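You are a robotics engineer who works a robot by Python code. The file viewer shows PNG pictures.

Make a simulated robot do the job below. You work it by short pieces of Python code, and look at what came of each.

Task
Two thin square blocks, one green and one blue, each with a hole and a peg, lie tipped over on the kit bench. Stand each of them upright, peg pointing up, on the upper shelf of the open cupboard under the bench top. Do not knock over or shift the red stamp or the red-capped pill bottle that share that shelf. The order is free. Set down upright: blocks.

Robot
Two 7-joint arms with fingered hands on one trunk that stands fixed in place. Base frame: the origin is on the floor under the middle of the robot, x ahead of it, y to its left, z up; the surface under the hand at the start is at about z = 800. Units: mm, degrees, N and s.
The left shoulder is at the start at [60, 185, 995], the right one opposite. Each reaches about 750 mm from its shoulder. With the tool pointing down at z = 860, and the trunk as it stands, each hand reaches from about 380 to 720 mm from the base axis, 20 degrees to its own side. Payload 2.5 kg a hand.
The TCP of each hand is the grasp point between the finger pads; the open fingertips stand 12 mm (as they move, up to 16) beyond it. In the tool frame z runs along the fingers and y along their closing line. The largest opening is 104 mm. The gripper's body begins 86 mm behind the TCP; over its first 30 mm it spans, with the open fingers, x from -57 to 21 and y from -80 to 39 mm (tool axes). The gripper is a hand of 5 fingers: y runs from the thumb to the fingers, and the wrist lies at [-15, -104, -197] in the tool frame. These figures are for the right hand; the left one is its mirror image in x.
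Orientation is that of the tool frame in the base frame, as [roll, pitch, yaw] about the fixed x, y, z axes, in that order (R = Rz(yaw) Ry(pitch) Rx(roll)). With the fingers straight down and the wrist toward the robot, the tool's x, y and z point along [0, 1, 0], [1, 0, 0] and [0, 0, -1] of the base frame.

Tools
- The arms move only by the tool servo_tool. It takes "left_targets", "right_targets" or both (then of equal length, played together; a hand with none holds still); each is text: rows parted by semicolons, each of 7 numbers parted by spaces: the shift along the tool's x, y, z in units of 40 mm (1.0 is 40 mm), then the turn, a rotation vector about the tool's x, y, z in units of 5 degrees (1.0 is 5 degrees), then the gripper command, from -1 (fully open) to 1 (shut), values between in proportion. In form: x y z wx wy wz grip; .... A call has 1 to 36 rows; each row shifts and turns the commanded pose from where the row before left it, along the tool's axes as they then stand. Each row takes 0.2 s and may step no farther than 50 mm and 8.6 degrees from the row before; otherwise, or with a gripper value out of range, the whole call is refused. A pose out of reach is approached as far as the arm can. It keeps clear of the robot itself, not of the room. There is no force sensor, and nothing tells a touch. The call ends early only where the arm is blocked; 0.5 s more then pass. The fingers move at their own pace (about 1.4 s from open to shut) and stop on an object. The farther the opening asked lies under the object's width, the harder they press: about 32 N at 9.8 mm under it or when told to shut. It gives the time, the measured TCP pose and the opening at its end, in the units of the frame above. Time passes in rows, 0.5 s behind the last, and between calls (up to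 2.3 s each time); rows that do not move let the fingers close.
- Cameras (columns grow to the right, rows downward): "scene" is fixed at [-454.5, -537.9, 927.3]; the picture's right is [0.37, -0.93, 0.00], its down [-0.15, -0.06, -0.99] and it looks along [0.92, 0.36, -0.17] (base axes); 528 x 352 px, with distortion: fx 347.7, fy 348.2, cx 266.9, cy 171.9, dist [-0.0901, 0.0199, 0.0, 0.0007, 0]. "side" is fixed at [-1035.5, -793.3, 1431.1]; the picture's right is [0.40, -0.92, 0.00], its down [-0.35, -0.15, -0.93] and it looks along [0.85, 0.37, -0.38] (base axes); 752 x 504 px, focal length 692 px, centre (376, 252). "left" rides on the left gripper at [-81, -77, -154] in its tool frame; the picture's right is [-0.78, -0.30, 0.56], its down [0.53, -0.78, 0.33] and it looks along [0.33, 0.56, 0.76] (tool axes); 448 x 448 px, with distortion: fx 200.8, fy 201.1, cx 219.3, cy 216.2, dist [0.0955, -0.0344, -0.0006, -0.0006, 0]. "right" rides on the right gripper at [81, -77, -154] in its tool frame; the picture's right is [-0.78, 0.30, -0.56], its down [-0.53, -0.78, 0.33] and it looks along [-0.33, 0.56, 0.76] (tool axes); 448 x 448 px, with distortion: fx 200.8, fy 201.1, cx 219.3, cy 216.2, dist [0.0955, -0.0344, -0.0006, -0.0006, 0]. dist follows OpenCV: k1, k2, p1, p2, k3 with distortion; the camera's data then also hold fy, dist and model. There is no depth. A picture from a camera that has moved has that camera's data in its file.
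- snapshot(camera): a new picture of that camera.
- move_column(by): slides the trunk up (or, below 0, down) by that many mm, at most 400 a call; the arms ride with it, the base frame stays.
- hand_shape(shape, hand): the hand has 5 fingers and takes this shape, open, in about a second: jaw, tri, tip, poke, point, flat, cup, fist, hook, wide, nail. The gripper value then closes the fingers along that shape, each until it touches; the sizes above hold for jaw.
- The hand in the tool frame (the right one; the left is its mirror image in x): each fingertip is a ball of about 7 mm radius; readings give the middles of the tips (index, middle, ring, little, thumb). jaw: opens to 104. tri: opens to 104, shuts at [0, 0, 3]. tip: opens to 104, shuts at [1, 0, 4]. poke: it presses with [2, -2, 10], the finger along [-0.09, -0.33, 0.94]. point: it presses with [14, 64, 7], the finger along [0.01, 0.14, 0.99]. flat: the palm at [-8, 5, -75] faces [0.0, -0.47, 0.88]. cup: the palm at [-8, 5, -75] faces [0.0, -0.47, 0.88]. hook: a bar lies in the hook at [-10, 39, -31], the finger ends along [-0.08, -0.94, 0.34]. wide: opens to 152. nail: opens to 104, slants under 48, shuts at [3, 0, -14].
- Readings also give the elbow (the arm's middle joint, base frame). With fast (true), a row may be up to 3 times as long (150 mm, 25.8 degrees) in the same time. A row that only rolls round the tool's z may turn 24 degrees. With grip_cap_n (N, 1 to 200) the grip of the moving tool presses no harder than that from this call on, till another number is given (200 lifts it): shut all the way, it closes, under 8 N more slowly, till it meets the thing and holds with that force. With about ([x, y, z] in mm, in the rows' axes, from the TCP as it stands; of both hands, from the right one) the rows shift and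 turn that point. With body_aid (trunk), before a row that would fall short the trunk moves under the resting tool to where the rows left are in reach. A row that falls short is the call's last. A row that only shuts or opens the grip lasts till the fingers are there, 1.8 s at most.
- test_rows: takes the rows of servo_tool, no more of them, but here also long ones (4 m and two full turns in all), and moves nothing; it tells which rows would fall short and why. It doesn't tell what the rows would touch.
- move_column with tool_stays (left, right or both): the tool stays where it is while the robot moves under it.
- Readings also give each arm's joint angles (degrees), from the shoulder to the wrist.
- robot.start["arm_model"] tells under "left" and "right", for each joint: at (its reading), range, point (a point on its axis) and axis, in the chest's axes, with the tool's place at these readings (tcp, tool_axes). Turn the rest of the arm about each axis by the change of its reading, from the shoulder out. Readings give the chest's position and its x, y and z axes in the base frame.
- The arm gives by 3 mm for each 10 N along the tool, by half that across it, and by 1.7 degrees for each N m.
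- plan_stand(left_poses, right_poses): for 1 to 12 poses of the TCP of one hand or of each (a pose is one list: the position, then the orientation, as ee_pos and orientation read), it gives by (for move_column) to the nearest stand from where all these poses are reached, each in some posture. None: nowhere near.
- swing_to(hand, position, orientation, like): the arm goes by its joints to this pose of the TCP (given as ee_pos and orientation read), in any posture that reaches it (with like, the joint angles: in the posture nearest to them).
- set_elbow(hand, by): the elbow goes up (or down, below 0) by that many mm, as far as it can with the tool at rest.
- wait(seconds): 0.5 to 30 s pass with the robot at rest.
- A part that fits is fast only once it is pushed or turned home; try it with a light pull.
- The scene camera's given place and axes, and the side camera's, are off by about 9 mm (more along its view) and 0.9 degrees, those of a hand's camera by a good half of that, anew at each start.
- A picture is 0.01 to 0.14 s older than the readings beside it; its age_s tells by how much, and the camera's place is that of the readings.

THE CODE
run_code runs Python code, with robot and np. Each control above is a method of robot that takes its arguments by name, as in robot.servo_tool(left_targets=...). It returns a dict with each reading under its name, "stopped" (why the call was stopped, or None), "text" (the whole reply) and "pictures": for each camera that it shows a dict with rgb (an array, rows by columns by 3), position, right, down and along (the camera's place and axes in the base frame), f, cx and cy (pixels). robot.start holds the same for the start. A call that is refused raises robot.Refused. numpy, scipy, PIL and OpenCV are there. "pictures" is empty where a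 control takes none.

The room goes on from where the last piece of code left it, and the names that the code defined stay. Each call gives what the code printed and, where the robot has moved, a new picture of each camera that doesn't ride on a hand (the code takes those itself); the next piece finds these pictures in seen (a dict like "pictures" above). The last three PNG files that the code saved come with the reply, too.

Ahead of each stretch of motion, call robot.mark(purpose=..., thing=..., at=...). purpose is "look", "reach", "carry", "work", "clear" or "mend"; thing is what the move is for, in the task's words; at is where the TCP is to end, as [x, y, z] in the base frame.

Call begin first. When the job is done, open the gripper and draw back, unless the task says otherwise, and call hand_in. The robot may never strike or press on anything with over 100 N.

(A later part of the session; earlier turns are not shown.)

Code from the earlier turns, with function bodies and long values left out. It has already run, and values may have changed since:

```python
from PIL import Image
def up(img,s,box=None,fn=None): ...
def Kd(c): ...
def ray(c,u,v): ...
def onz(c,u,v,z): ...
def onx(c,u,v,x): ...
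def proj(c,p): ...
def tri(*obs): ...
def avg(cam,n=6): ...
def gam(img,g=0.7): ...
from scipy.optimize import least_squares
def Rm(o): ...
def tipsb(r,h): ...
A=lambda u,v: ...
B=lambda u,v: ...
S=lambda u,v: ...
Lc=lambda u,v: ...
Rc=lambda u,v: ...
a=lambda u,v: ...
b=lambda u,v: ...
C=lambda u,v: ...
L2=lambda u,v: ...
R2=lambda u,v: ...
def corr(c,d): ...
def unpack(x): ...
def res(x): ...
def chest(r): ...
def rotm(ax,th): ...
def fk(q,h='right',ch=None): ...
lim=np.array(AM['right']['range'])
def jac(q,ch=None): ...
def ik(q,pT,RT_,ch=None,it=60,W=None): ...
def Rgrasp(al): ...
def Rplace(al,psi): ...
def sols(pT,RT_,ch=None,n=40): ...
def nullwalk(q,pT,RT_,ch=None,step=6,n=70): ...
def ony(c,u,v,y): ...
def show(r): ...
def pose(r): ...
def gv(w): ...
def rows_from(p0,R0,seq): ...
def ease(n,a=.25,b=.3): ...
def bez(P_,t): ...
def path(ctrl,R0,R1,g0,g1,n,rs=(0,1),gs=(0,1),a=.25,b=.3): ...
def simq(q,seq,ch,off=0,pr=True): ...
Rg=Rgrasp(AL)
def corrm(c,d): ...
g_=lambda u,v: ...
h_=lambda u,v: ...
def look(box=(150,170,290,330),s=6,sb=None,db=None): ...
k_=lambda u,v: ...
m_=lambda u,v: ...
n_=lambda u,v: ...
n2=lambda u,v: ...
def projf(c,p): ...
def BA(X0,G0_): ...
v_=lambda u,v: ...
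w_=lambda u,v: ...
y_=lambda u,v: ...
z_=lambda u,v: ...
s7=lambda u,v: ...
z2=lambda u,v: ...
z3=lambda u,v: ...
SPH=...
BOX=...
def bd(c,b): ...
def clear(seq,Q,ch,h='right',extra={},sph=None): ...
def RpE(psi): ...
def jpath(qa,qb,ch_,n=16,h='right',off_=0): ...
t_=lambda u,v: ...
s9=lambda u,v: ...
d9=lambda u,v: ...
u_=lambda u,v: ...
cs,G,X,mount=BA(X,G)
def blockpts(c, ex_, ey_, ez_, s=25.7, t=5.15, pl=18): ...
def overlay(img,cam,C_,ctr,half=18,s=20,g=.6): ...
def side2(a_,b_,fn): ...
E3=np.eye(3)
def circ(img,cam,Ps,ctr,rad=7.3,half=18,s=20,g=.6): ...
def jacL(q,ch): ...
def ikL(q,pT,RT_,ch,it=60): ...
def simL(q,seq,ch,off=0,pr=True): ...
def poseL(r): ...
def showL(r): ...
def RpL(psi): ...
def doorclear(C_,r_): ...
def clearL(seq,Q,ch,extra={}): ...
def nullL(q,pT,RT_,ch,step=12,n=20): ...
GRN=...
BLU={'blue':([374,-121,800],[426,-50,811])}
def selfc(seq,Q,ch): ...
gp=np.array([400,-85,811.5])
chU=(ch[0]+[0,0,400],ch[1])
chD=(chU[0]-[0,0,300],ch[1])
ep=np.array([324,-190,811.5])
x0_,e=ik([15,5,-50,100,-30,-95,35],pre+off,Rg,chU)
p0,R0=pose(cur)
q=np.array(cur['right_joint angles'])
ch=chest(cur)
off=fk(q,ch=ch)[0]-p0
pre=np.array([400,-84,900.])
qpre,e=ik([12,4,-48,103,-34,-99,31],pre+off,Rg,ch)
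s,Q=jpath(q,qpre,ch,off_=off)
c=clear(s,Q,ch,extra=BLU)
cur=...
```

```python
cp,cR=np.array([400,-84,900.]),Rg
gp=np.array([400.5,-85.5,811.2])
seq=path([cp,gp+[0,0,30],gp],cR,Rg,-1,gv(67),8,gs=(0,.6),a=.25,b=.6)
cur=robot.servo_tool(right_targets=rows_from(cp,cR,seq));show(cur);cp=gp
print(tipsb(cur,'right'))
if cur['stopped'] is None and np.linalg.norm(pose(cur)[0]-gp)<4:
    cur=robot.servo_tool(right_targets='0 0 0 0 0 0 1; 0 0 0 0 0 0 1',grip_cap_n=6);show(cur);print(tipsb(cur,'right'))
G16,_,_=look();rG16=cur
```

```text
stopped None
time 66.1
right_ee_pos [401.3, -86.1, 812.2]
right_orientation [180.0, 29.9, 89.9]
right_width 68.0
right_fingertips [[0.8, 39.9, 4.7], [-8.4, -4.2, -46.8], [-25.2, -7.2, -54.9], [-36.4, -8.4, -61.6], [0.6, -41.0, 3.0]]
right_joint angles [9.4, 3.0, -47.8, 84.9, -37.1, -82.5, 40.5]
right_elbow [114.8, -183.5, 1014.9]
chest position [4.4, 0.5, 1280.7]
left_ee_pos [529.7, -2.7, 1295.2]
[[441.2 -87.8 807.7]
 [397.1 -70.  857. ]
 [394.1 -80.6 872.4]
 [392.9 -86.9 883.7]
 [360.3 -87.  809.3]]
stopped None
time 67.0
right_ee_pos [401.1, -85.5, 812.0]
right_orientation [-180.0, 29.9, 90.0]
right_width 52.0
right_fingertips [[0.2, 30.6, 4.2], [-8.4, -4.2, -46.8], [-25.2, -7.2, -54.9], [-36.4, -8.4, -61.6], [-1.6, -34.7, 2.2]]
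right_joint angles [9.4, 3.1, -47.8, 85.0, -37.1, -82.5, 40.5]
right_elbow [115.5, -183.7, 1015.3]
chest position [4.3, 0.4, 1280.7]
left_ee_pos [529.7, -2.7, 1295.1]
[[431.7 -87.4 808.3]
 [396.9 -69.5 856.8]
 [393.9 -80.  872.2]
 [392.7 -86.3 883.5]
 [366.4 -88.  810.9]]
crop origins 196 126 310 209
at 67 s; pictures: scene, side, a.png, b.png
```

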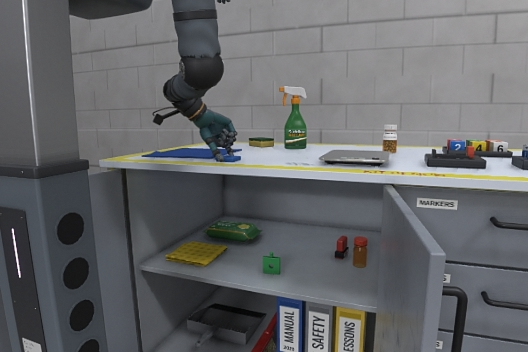

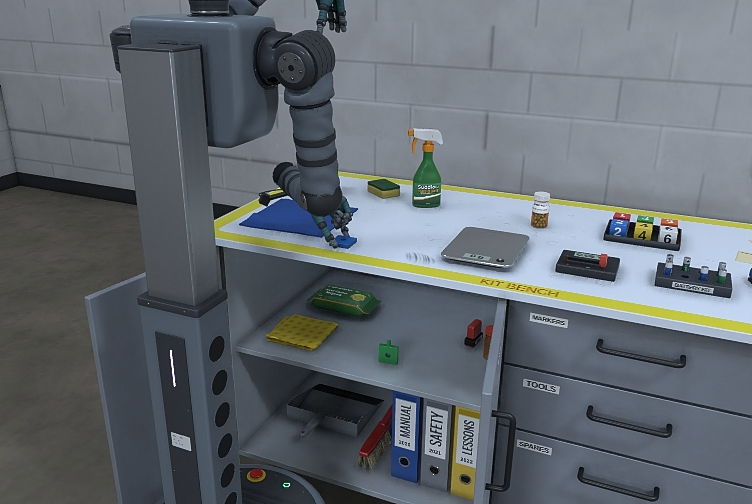

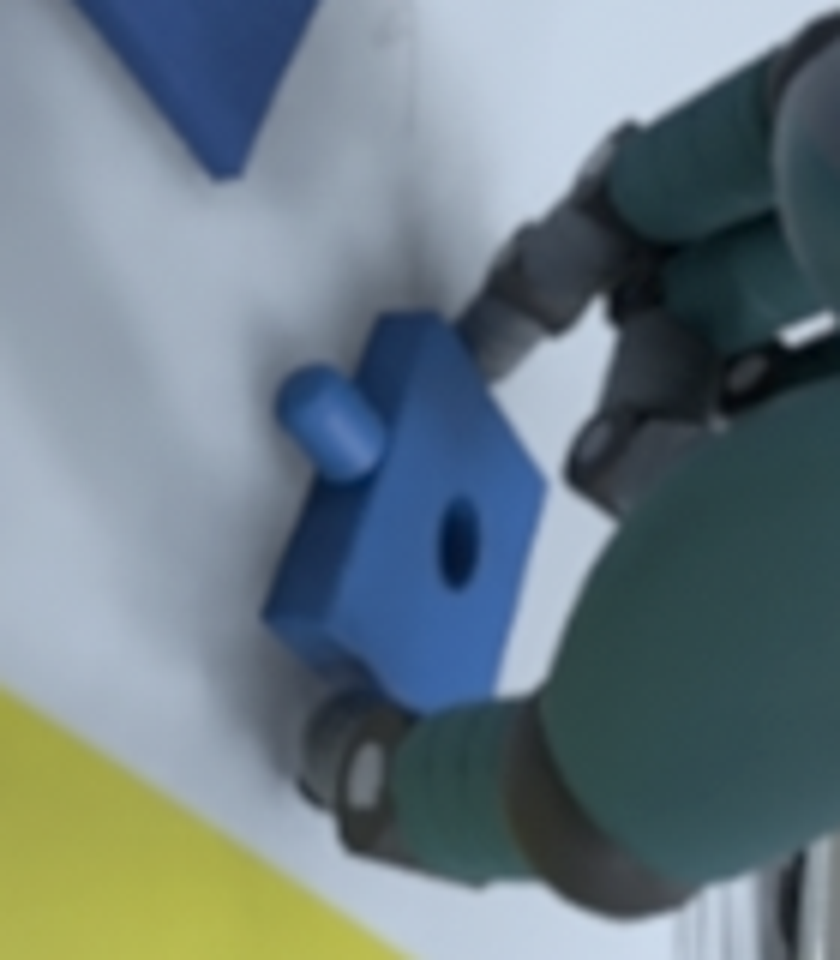

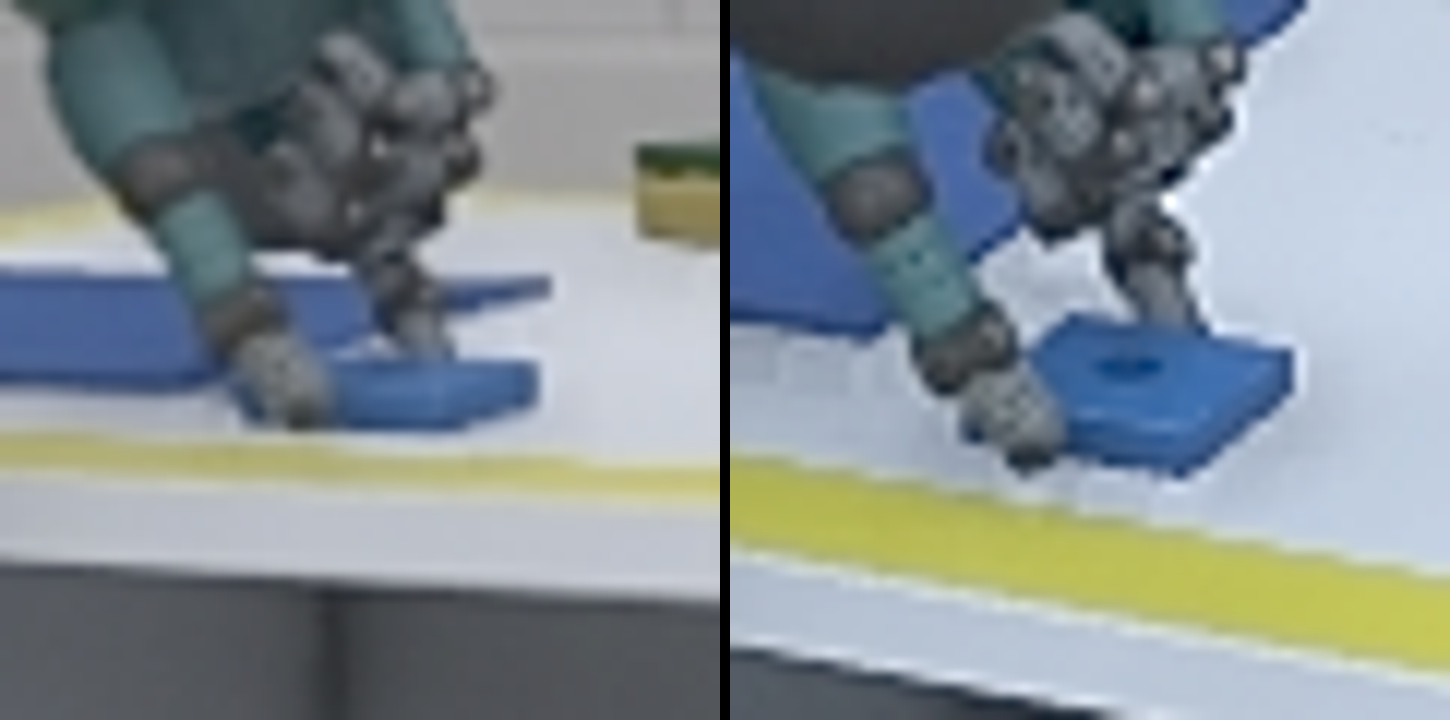

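```python
q=np.array(cur['right_joint angles']);ch=chest(cur);off=fk(q,ch=ch)[0]-pose(cur)[0]
ep=np.array([324,-190,811.4])
seq=path([cp,cp+[0,0,6],ep+[0,0,6],ep],cR,Rg,1,1,10,a=.35,b=.45)
Q=simq(q,seq,ch,off);rows=rows_from(cp,cR,seq);t=robot.test_rows(right_targets=rows);print(t['text'])
if t['text'].startswith('every row'):
    robot.mark(purpose='carry',thing='blue block',at=[324,-190,811])
    cur=robot.servo_tool(right_targets=rows);show(cur);cp=ep;print(tipsb(cur,'right'))
    G17,_,_=look();rG17=cur
```

```text
[398. -89. 813.] [  9.   4. -48.  86. -37. -83.  40.] elb [ 116. -186. 1016.] wr [292.  -2. 994.] 0.0
[392. -97. 814.] [  7.   6. -47.  89. -37. -83.  40.] elb [ 110. -195. 1015.] wr [286. -10. 995.] 0.0
[ 383. -110.  815.] [  5.   8. -47.  93. -36. -83.  39.] elb [ 100. -207. 1014.] wr [276. -23. 996.] 0.0
[ 371. -126.  816.] [  3.  12. -46.  97. -36. -83.  39.] elb [  88. -223. 1015.] wr [265. -39. 996.] 0.0
[ 359. -142.  816.] [  0.  15. -46. 101. -35. -83.  40.] elb [  76. -238. 1016.] wr [253. -55. 997.] 0.0
[ 348. -158.  816.] [ -2.  18. -45. 104. -35. -82.  40.] elb [  64. -254. 1020.] wr [241. -71. 996.] 0.0
[ 338. -171.  815.] [ -5.  21. -44. 106. -34. -82.  41.] elb [  54. -267. 1024.] wr [231. -85. 996.] 0.0
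[ 330. -181.  814.] [ -6.  23. -44. 108. -34. -81.  42.] elb [  47. -276. 1027.] wr [224. -95. 995.] 0.0
[ 326. -188.  813.] [ -7.  24. -43. 109. -34. -80.  42.] elb [  43. -282. 1030.] wr [ 219. -101.  994.] 0.0
[ 324. -190.  811.] [ -8.  25. -43. 109. -34. -80.  42.] elb [  41. -284. 1031.] wr [ 218. -103.  992.] 0.0
every row is in reach
right fingertips at the last pose, as now bent (base frame): [[354.0, -192.0, 808.0], [320.0, -174.0, 857.0], [317.0, -184.0, 872.0], [316.0, -190.0, 883.0], [288.0, -192.0, 809.0]]
stopped None
time 69.8
right_ee_pos [323.5, -190.9, 811.4]
right_orientation [180.0, 29.9, 90.0]
right_width 47.3
right_fingertips [[0.4, 27.1, 4.3], [-9.0, -2.7, -59.2], [-24.2, -4.0, -65.7], [-36.4, -4.5, -70.9], [0.1, -34.4, 2.7]]
right_joint angles [-8.0, 25.1, -43.6, 109.0, -34.4, -80.1, 42.9]
right_elbow [38.7, -287.5, 1029.1]
chest position [3.9, -0.6, 1280.4]
left_ee_pos [530.2, -2.6, 1295.8]
[[ 350.6 -192.7  807.5]
 [ 320.8 -169.2  867.2]
 [ 319.5 -179.1  880.4]
 [ 319.  -187.1  891. ]
 [ 289.1 -192.2  809. ]]
crop origins 220 132 336 227
at 70 s; pictures: scene, side, a.png, b.png
```

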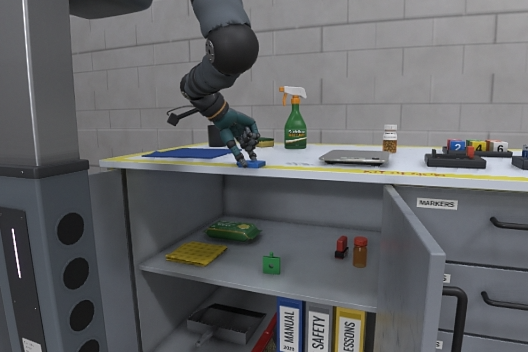

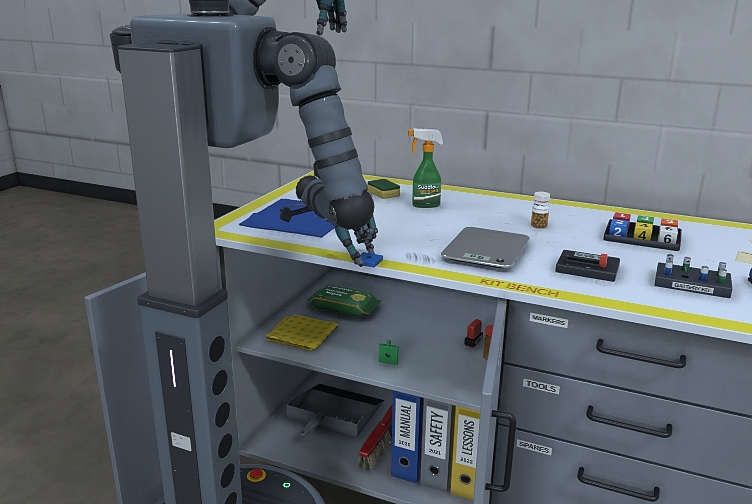

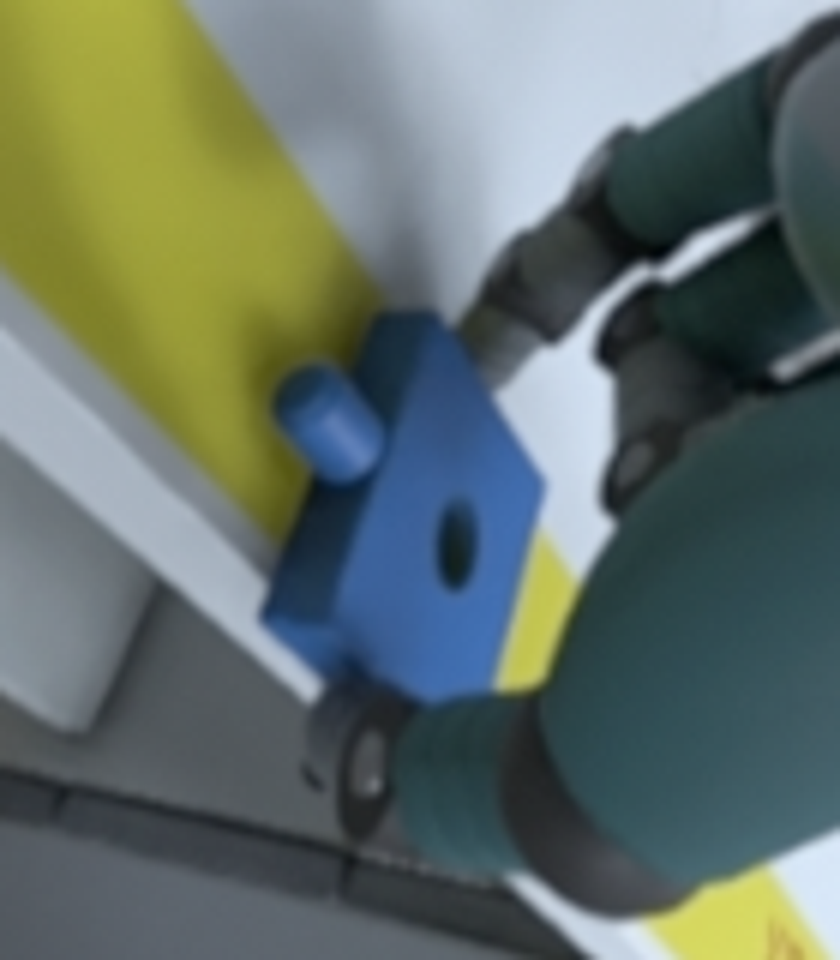

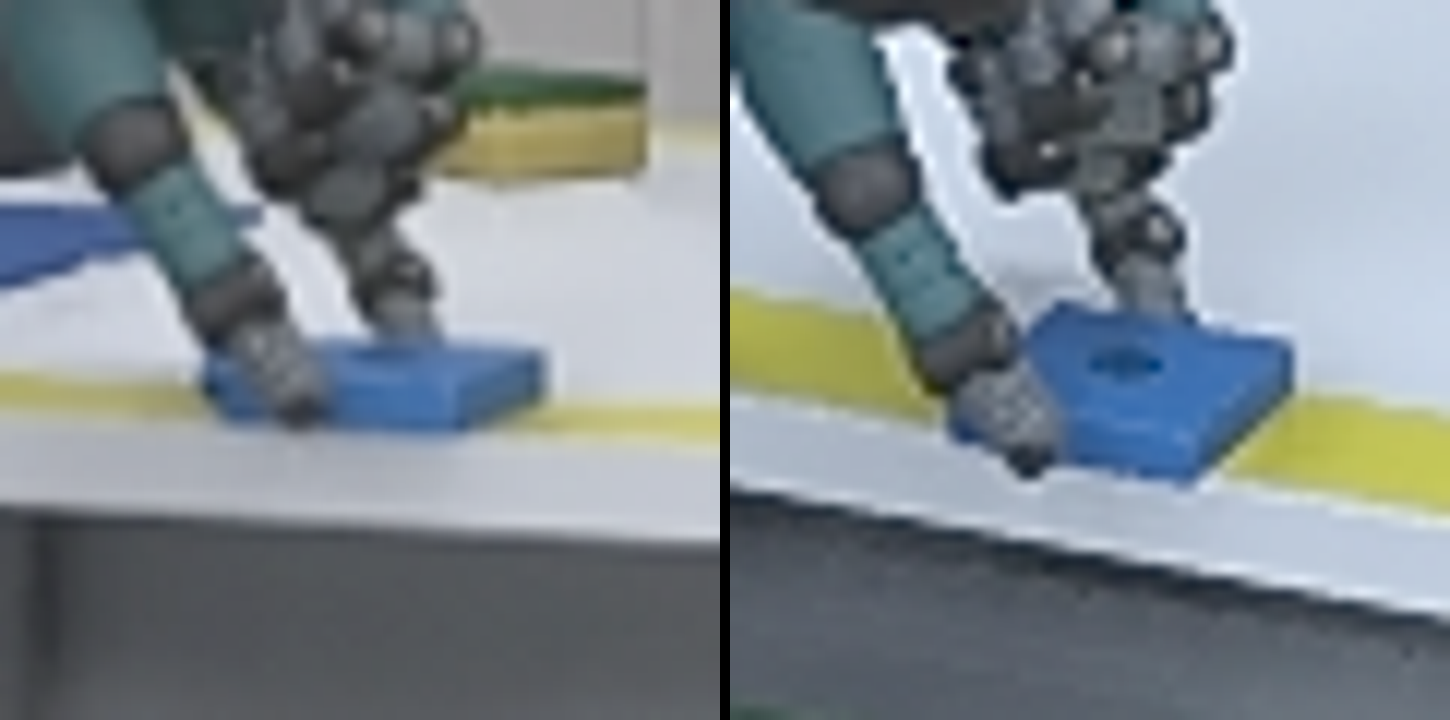

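```python
Rt=Rm([0,-3,0]);piv=cp+np.array([28,-2,-3.7]);p2=piv+Rt@(cp-piv)+[-2.5,0.5,-1.0];R2_=Rt@cR
seq=[(cp,cR,gv(60)),(cp,cR,gv(60)),(cp,cR,gv(60))]+path([cp,p2],cR,R2_,gv(60),gv(60),3)
robot.mark(purpose='reach',thing='blue block',at=p2.round(0).tolist())
cur=robot.servo_tool(right_targets=rows_from(cp,cR,seq));show(cur);cp,cR=p2,R2_;print(cp,tipsb(cur,'right'))
G18,_,_=look();rG18=cur
```

```text
stopped None
time 72.1
right_ee_pos [320.9, -190.0, 810.0]
right_orientation [176.7, 29.9, 88.3]
right_width 60.3
right_fingertips [[0.5, 35.6, 3.4], [-9.3, -4.4, -46.3], [-24.7, -6.5, -55.6], [-36.0, -7.8, -62.4], [0.1, -38.5, 2.9]]
right_joint angles [-9.3, 25.2, -44.5, 108.3, -38.2, -78.2, 46.3]
right_elbow [33.2, -287.7, 1028.5]
chest position [3.7, -0.6, 1280.4]
left_ee_pos [530.0, -2.5, 1295.9]
[ 321.3 -189.5  808.9] [[ 356.6 -191.3  808.6]
 [ 314.3 -174.9  854.5]
 [ 311.4 -183.6  870.1]
 [ 309.5 -190.   881.6]
 [ 282.6 -191.3  805.5]]
crop origins 219 132 335 228
at 72 s; pictures: scene, side, a.png, b.png
```

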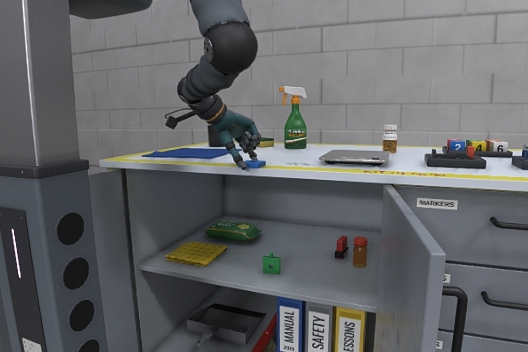

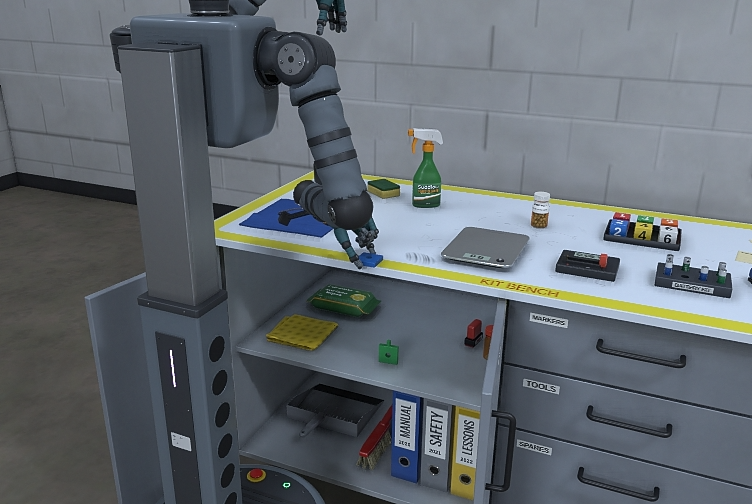

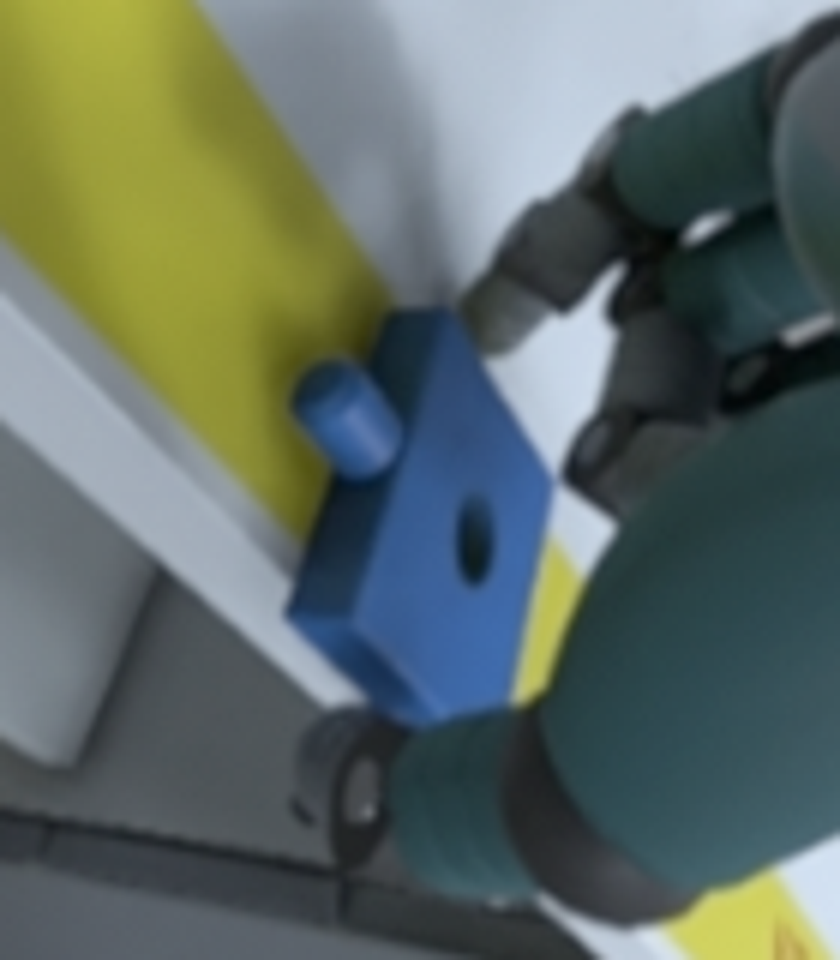

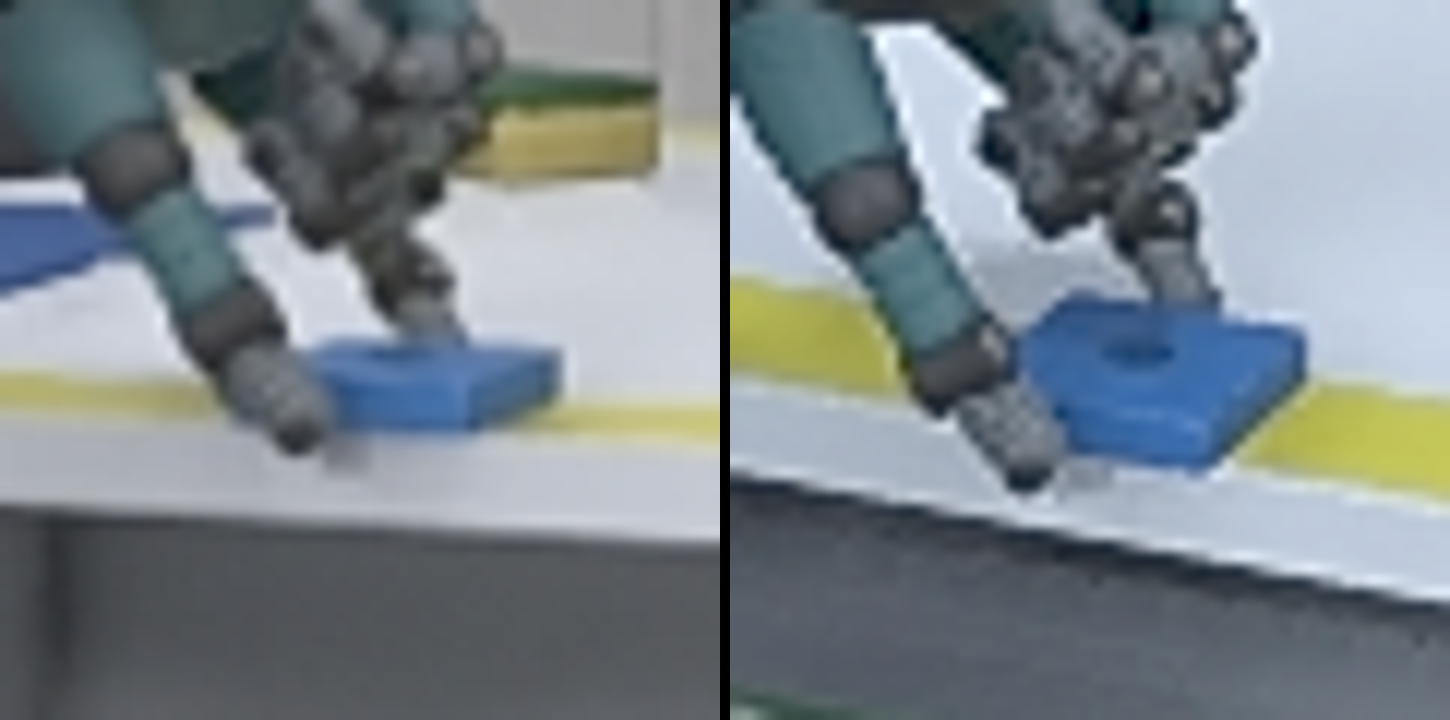

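```python
p2=cp+[0,0,-0.8]
seq=[(p2,cR,gv(60)),(p2,cR,1),(p2,cR,1),(p2,cR,1)]
cur=robot.servo_tool(right_targets=rows_from(cp,cR,seq),grip_cap_n=9);show(cur);cp=p2;print(cp,tipsb(cur,'right'))
G19,_,_=look();rG19=cur
q=np.array(cur['right_joint angles']);ch=chest(cur);off=fk(q,ch=ch)[0]-pose(cur)[0];chD=(ch[0]-[0,0,300],ch[1])
for psi in(55,60,65):
    RP=Rplace(30,psi)@Rg.T@cR;ret=np.array([248,-235,838.])
    s2=path([cp,cp+[-3,0,55],[255,-220,868],ret],cR,RP,1,1,22,rs=(.1,.97),a=.15,b=.15);Q2=simq(q,s2,ch,off,psi==60)
    s3=path([ret-[0,0,300],[350,-295,535],[438,-295,530],[438,-295,489]],RP,RP,1,1,14);Q3=simq(Q2[-1],s3,chD,off,False)
    print(psi,'ret',Q2[-1].round(0),selfc(s2,Q2,ch),'place',Q3[-1].round(0),selfc(s3,Q3,chD),{k:v[0] for k,v in clear(s3,Q3,chD,extra=GRN).items()})
```

```text
stopped None
time 73.7
right_ee_pos [321.4, -189.7, 809.5]
right_orientation [176.5, 29.9, 88.2]
right_width 47.6
right_fingertips [[-1.0, 31.4, 3.8], [-8.6, -3.8, -52.5], [-25.2, -6.6, -60.8], [-36.3, -6.9, -66.5], [0.3, -30.5, 3.3]]
right_joint angles [-9.3, 25.1, -44.5, 108.1, -38.5, -78.1, 46.6]
right_elbow [33.2, -287.7, 1028.5]
chest position [3.6, -0.4, 1280.5]
left_ee_pos [530.0, -2.4, 1295.8]
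[ 321.3 -189.5  808.1] [[ 352.9 -192.5  808.4]
 [ 315.  -170.9  859. ]
 [ 311.4 -181.2  874.3]
 [ 310.5 -187.9  884.8]
 [ 291.1 -191.1  804.9]]
crop origins 219 133 335 228
55 ret [-50.  17.  11.  97. -31.  25. 116.] (51, 11) place [ -5.  28.  -5.  56. -32.  25. 124.] (52, 16) {'bench': 82, 'shelf': 12, 'binders': 26, 'rwall': 108, 'door': 106, 'green': 54, 'pill': 114}
[ 321. -190.  810.] [ -9.  25. -44. 108. -38. -78.  46.] elb [  34. -286. 1031.] wr [ 206. -102.  985.] 0.0
[ 321. -190.  814.] [ -9.  25. -44. 109. -38. -79.  46.] elb [  34. -287. 1032.] wr [ 206. -102.  989.] 0.0
[ 320. -190.  820.] [-10.  26. -44. 111. -38. -80.  45.] elb [  33. -288. 1033.] wr [ 204. -103.  994.] 0.0
[ 318. -191.  826.] [-12.  28. -42. 115. -35. -78.  48.] elb [  25. -299. 1038.] wr [ 201. -116. 1004.] 0.0
[ 316. -192.  831.] [-14.  31. -39. 118. -32. -75.  51.] elb [  17. -310. 1045.] wr [ 196. -130. 1013.] 0.0
[ 313. -193.  836.] [-17.  33. -37. 121. -30. -72.  55.] elb [   8. -321. 1054.] wr [ 190. -144. 1020.] 0.0
[ 309. -195.  841.] [-20.  36. -34. 123. -27. -68.  60.] elb [  -1. -333. 1064.] wr [ 183. -159. 1025.] 0.0
[ 305. -197.  845.] [-23.  39. -31. 125. -25. -63.  65.] elb [ -10. -344. 1075.] wr [ 175. -174. 1029.] 0.0
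[ 301. -199.  848.] [-27.  41. -28. 127. -24. -58.  70.] elb [ -20. -355. 1087.] wr [ 167. -189. 1030.] 0.0
[ 296. -201.  851.] [-32.  44. -24. 127. -23. -53.  76.] elb [ -30. -364. 1100.] wr [ 158. -204. 1030.] 0.0
[ 291. -204.  853.] [-36.  45. -20. 127. -24. -46.  82.] elb [ -40. -370. 1112.] wr [ 148. -219. 1028.] 0.0
[ 286. -207.  855.] [-41.  46. -16. 126. -25. -39.  88.] elb [ -52. -373. 1123.] wr [ 139. -234. 1024.] 0.0
[ 281. -210.  856.] [-46.  45. -12. 125. -26. -32.  93.] elb [ -65. -371. 1131.] wr [ 129. -248. 1019.] 0.0
[ 276. -213.  856.] [-49.  43.  -8. 123. -28. -24.  98.] elb [ -79. -365. 1136.] wr [ 119. -261. 1011.] 0.0
[ 270. -216.  856.] [-52.  40.  -3. 120. -29. -16. 102.] elb [ -92. -355. 1138.] wr [ 109. -274. 1003.] 0.0
[ 265. -219.  855.] [-54.  36.   0. 117. -29.  -8. 105.] elb [-104. -343. 1136.] wr [  99. -285.  992.] 0.0
[ 261. -223.  853.] [-54.  33.   3. 113. -29.   1. 107.] elb [-113. -330. 1133.] wr [  90. -296.  980.] 0.0
[ 256. -226.  851.] [-54.  29.   5. 109. -27.   8. 108.] elb [-118. -318. 1127.] wr [  81. -306.  966.] 0.0
[ 253. -229.  847.] [-53.  27.   7. 104. -25.  16. 109.] elb [-119. -308. 1121.] wr [  72. -315.  951.] 0.0
[ 250. -232.  843.] [-51.  25.   7.  99. -23.  22. 110.] elb [-117. -301. 1114.] wr [  65. -322.  936.] 0.0
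[ 249. -234.  840.] [-50.  25.   7.  96. -22.  25. 110.] elb [-115. -298. 1110.] wr [  62. -325.  927.] 0.0
[ 248. -235.  838.] [-50.  25.   7.  95. -22.  26. 110.] elb [-115. -298. 1109.] wr [  62. -326.  925.] 0.0
60 ret [-50.  25.   7.  95. -22.  26. 110.] (59, 12) place [ -1.  33. -13.  51. -24.  30. 121.] (65, 17) {'bench': 81, 'shelf': 12, 'binders': 26, 'rwall': 102, 'door': 89, 'green': 58, 'pill': 110}
65 ret [-49.  32.   3.  93. -15.  28. 106.] (59, 12) place [  4.  36. -22.  44. -19.  37. 119.] (77, 18) {'bench': 80, 'shelf': 12, 'binders': 26, 'rwall': 86, 'door': 74, 'green': 61, 'pill': 107}
at 74 s; pictures: scene, side, a.png, b.png
```

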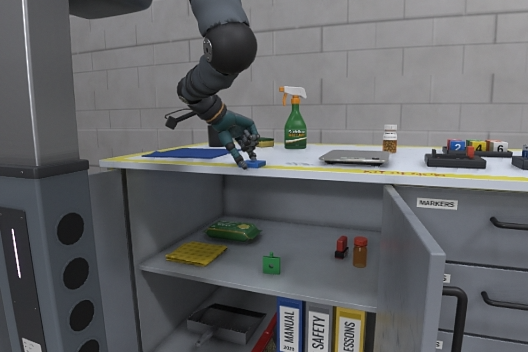

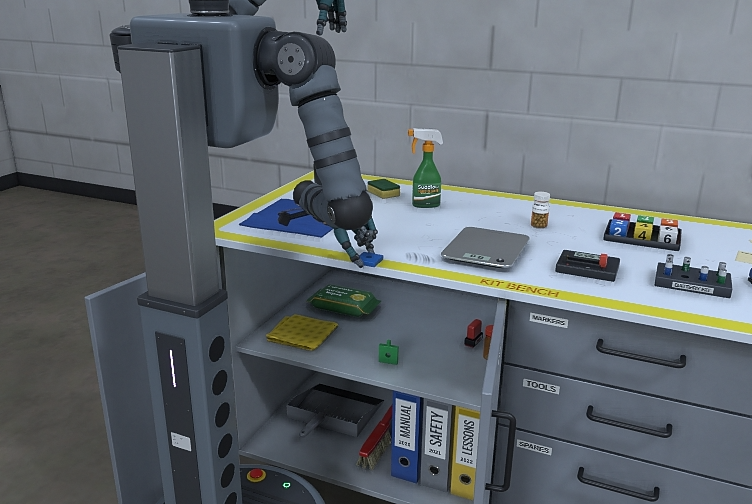

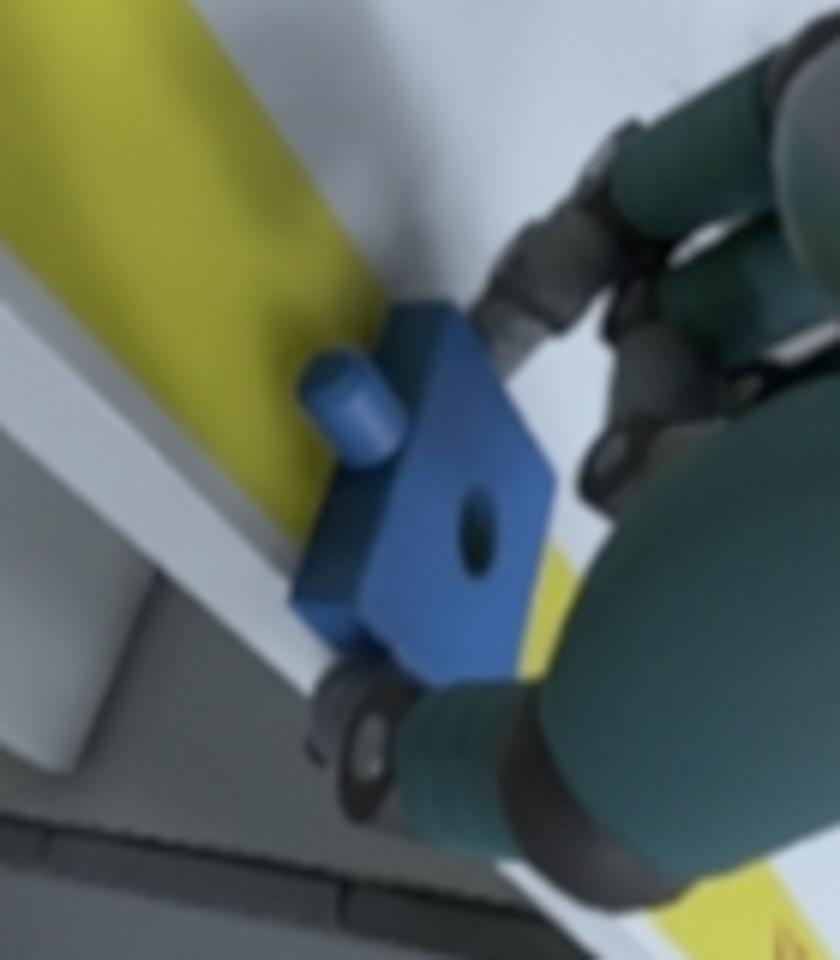

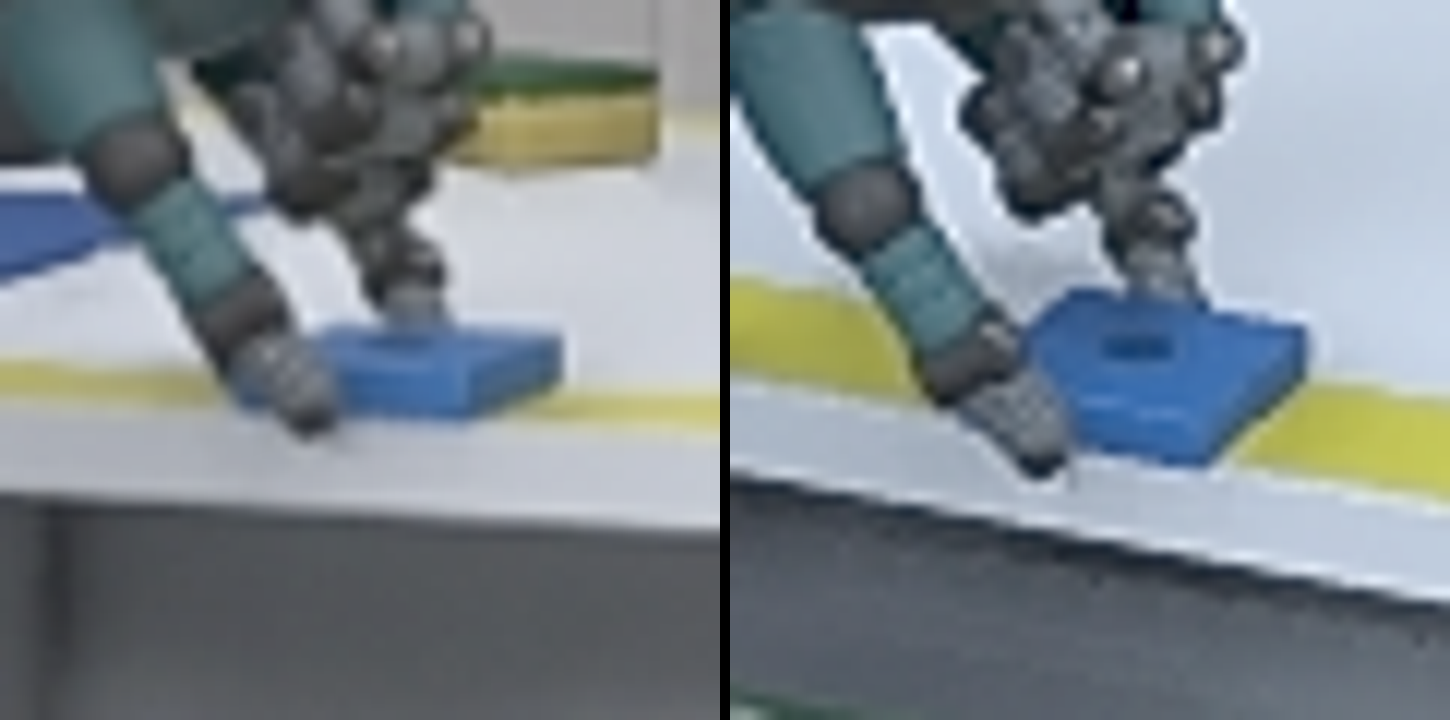

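```python
robot.mark(purpose='carry',thing='blue block',at=[438,-295,490])
p2=cp+[0,-3,32]
seq=path([cp,p2],cR,cR,1,1,4,a=.6,b=.2)
cur=robot.servo_tool(right_targets=rows_from(cp,cR,seq));show(cur);cp=p2
G20=avg('right',6);rG20=cur
def strip(imgs,fn,box=(185,205,255,305),s=9):
    ims=[up(gam(g['rgb'],.7),s,box) for g in imgs];W=Image.new('RGB',(ims[0].width*len(ims),ims[0].height))
    for i,im in enumerate(ims):W.paste(im,(ims[0].width*i,0))
    W.save(fn)
strip([G19,G20],'a.png')
```

```text
stopped None
time 75.0
right_ee_pos [320.6, -193.7, 841.6]
right_orientation [176.8, 29.9, 88.5]
right_width 47.6
right_fingertips [[0.0, 30.2, 4.8], [-9.0, -2.3, -58.0], [-24.9, -4.3, -65.1], [-37.2, -6.1, -71.4], [0.3, -30.5, 3.3]]
right_joint angles [-9.2, 27.5, -44.0, 116.2, -35.9, -83.3, 42.6]
right_elbow [33.9, -296.4, 1036.9]
chest position [4.0, -0.8, 1280.6]
left_ee_pos [530.4, -2.8, 1295.8]
at 75 s; pictures: scene, side, a.png
```

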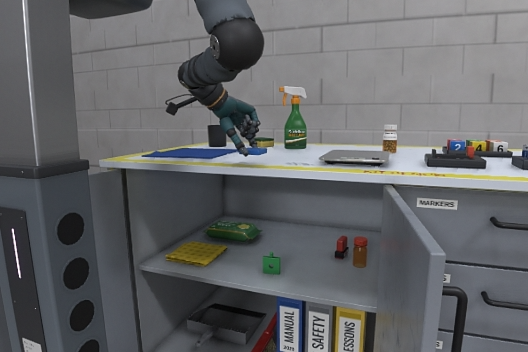

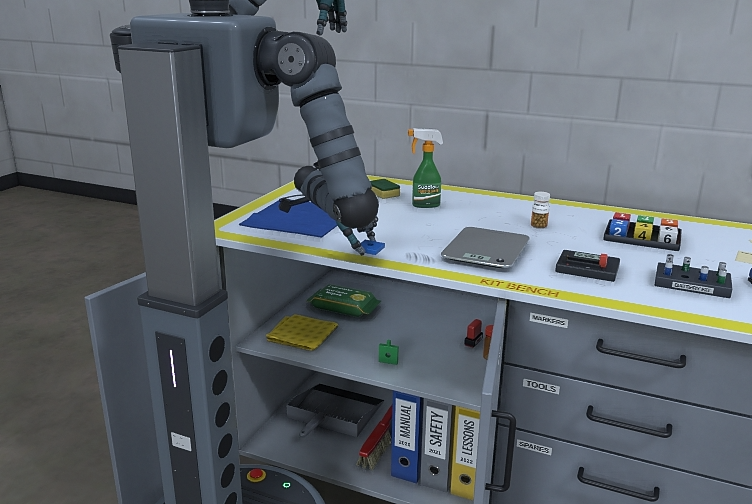

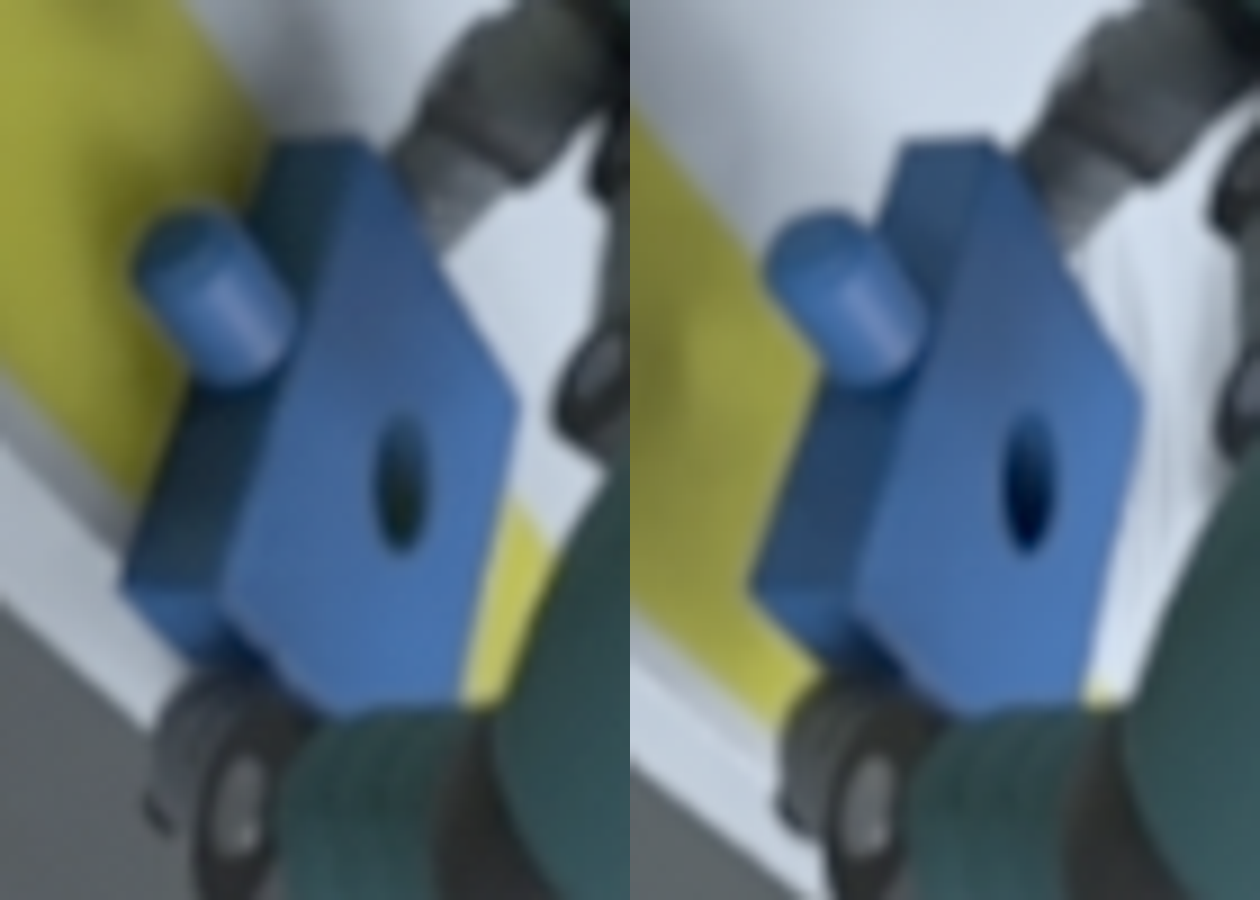

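```python
c19=corrm(G19,mount);e_=lambda u,v:(185+u/9,205+v/9)
obs={5:None}
def bres(x):
    Rz=Rm([0,0,x[3]]);c=np.array(x[:3]);ey,ex_,ez=Rz[:,0],Rz[:,1],Rz[:,2]
    Pm=[c+25.4*ex_+25.4*ey+5*ez,c+25.4*ex_+25.4*ey-5*ez,c-25.4*ex_+25.4*ey+5*ez,c+25.4*ex_-25.4*ey-5*ez,c+25.4*ex_-25.4*ey+5*ez,c+5.15*ez]
    return (projf(c19,np.array(Pm))-np.array([e_(*t) for t in[(364,134),(274,137),(522,404),(118,592),(222,592),(402,483)]])).ravel()
so=least_squares(bres,[321,-199,805,0]);print(so.x.round(2).tolist(),so.fun.round(1))
pg,Rg19=pose(rG19);Rb=Rm([0,0,so.x[3]])
BtB=(blockpts(so.x[:3],Rb[:,1],Rb[:,0],Rb[:,2],pl=16)-pg)@Rg19
RP=Rplace(30,60)@Rg.T@Rb.T@cR;print('foot under TCP',(BtB@RP.T)[:4,2])
q=np.array(cur['right_joint angles']);ch=chest(cur);off=fk(q,ch=ch)[0]-pose(cur)[0]
ret=np.array([248,-235,838.])
seq=path([cp,cp+[-15,-5,22],[255,-222,865],ret],cR,RP,1,1,19,rs=(0,.98),a=.12,b=.15);Q=simq(q,seq,ch,off,False)
print(Q[-1].round(0),selfc(seq,Q,ch),clear(seq,Q,ch),[round(float(bd(p+BtB@Rr.T,BOX['bench']).min())) for p,Rr,g in seq])
rows=rows_from(cp,cR,seq);t=robot.test_rows(right_targets=rows);print(t['text'])
if t['text'].startswith('every row') and abs(so.x[3])<4:
    cur=robot.servo_tool(right_targets=rows);show(cur);cp,cR=ret,RP
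    G21=avg('right',6);rG21=cur;strip([G20,G21],'a.png')
```

```text
[322.95, -198.48, 805.86, -1.46] [-0.1 -0.3  0.3  0.1  0.1  0.   0.3 -0.3 -0.2  0.4 -0.4 -0. ]
foot under TCP [-34.5 -34.5 -34.4 -34.4]
[-49.  22.   9.  95. -27.  28. 112.] (60, 11) {'bench': (29, 'row18', 'part4')} [31, 33, 33, 33, 33, 33, 32, 31, 29, 28, 26, 26, 25, 26, 26, 27, 27, 28, 28]
every row is in reach
right fingertips at the last pose, as now bent (base frame): [[276.0, -249.0, 837.0], [215.0, -279.0, 859.0], [206.0, -290.0, 849.0], [199.0, -299.0, 841.0], [223.0, -216.0, 836.0]]
stopped None
time 79.1
right_ee_pos [247.5, -234.0, 838.9]
right_orientation [177.2, -59.8, 59.5]
right_width 47.6
right_fingertips [[0.0, 30.2, 4.8], [-9.0, -2.3, -58.0], [-24.9, -4.3, -65.1], [-37.2, -6.1, -71.4], [0.3, -30.5, 3.3]]
right_joint angles [-49.9, 23.5, 7.5, 95.1, -21.6, 26.8, 107.6]
right_elbow [-115.4, -297.6, 1109.6]
chest position [2.1, -0.3, 1279.7]
left_ee_pos [530.3, -3.0, 1295.7]
at 79 s; pictures: scene, side, a.png
```

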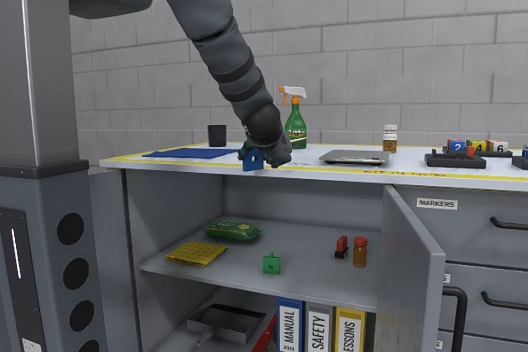

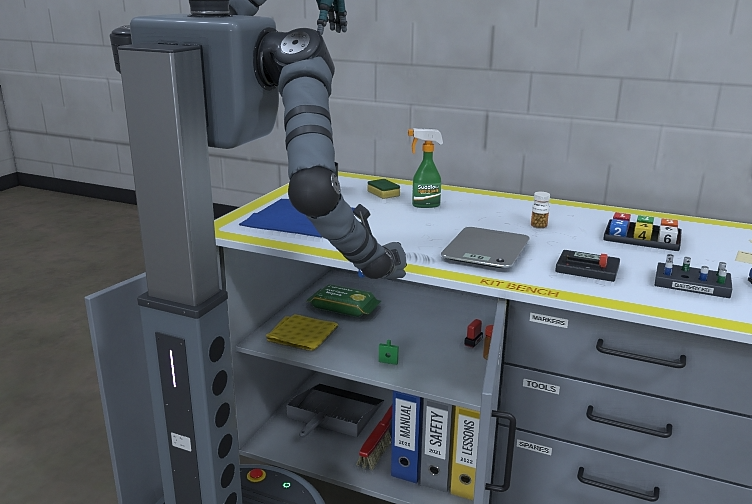

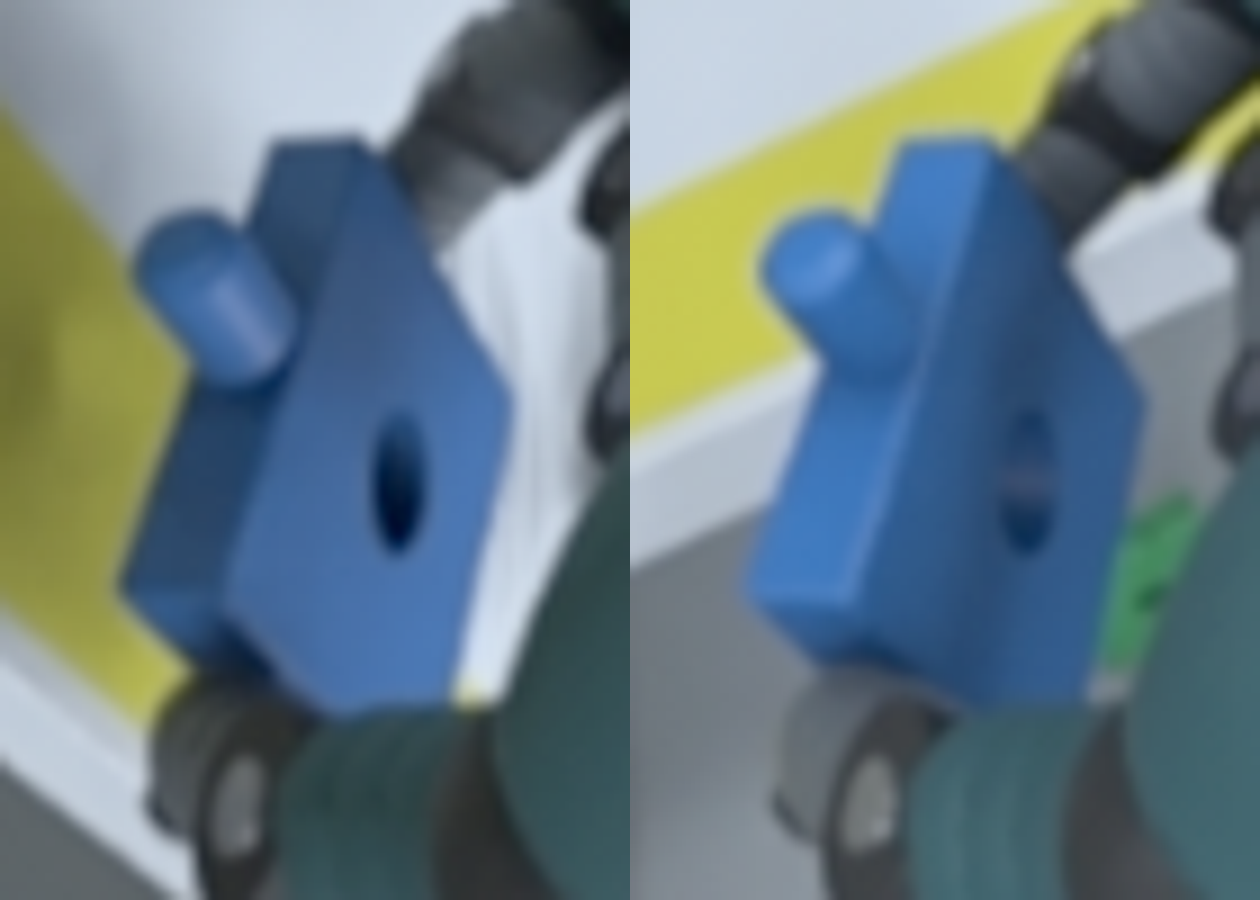

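```python
cur=robot.move_column(by=-300);show(cur)
p0,R0=pose(cur);cp=cp-[0,0,300];print('cmd',cp,'meas',p0)
q=np.array(cur['right_joint angles']);ch=chest(cur);off=fk(q,ch=ch)[0]-p0
hov=np.array([440,-297,497.5])
seq=path([cp,[345,-295,535],[438,-297,530],hov],cR,cR,1,1,12,a=.2,b=.45);Q=simq(q,seq,ch,off,False)
c=clear(seq,Q,ch,extra=GRN);print(Q[-1].round(0),selfc(seq,Q,ch),c)
rows=rows_from(cp,cR,seq);t=robot.test_rows(right_targets=rows_from(cp,cR,seq+[(hov-[0,0,10],cR,1)]));print(t['text'])
if cur['stopped'] is None and t['text'].startswith('every row') and cur['right_width']>42 and np.linalg.norm(cp-p0)<5:
    cur=robot.servo_tool(right_targets=rows);show(cur);cp=hov
    G22=avg('right',6);rG22=cur;strip([G21,G22],'a.png');up(gam(G22['rgb'],.7),2.5,None,'b.png')
    p1,R1=pose(cur);print(p1+BtB@R1.T)
```

```text
stopped None
time 83.4
right_ee_pos [247.6, -235.6, 539.1]
right_orientation [177.4, -59.8, 59.3]
right_width 47.5
right_fingertips [[0.0, 30.3, 3.7], [-9.0, -2.3, -58.0], [-25.8, -4.0, -64.9], [-37.2, -6.1, -71.4], [1.5, -31.5, 2.7]]
right_joint angles [-49.7, 22.8, 8.3, 95.1, -24.3, 27.0, 109.7]
right_elbow [-118.5, -289.9, 803.1]
chest position [3.1, -3.3, 980.1]
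left_ee_pos [529.3, -2.4, 997.5]
cmd [ 248. -235.  538.] meas [ 247.6 -235.6  539.1]
[ -2.  33. -11.  53. -26.  30. 121.] (66, 18) {'bench': (83, 'row7', 'part14'), 'shelf': (21, 'row11', 'part8'), 'binders': (35, 'row11', 'part8'), 'rwall': (100, 'row9', 'part11'), 'door': (88, 'row11', 'part27'), 'green': (57, 'row11', 'part0'), 'pill': (108, 'row11', 'part6')}
every row is in reach
right fingertips at the last pose, as now bent (base frame): [[467.0, -310.0, 487.0], [407.0, -341.0, 509.0], [399.0, -352.0, 498.0], [391.0, -360.0, 491.0], [415.0, -277.0, 486.0]]
stopped None
time 86.3
right_ee_pos [440.4, -295.5, 496.8]
right_orientation [177.4, -59.8, 59.3]
right_width 46.4
right_fingertips [[0.0, 30.3, 3.7], [-9.0, -2.3, -58.0], [-25.8, -4.0, -64.9], [-37.2, -6.1, -71.4], [0.1, -31.7, 3.1]]
right_joint angles [-2.7, 33.8, -12.9, 54.5, -22.3, 28.9, 119.7]
right_elbow [69.2, -330.5, 750.7]
chest position [3.8, -1.2, 979.0]
left_ee_pos [528.5, -3.6, 996.0]
[[ 423.9 -276.1  462.4]
 [ 418.8 -285.   462.4]
 [ 468.4 -301.7  462.3]
 [ 463.3 -310.6  462.3]
 [ 424.1 -275.9  513.8]
 [ 419.  -284.8  513.8]
 [ 468.7 -301.5  513.7]
 [ 463.5 -310.5  513.7]
 [ 443.8 -293.2  513.7]
 [ 443.9 -293.1  529.7]]
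at 86 s; pictures: scene, side, a.png, b.png
```

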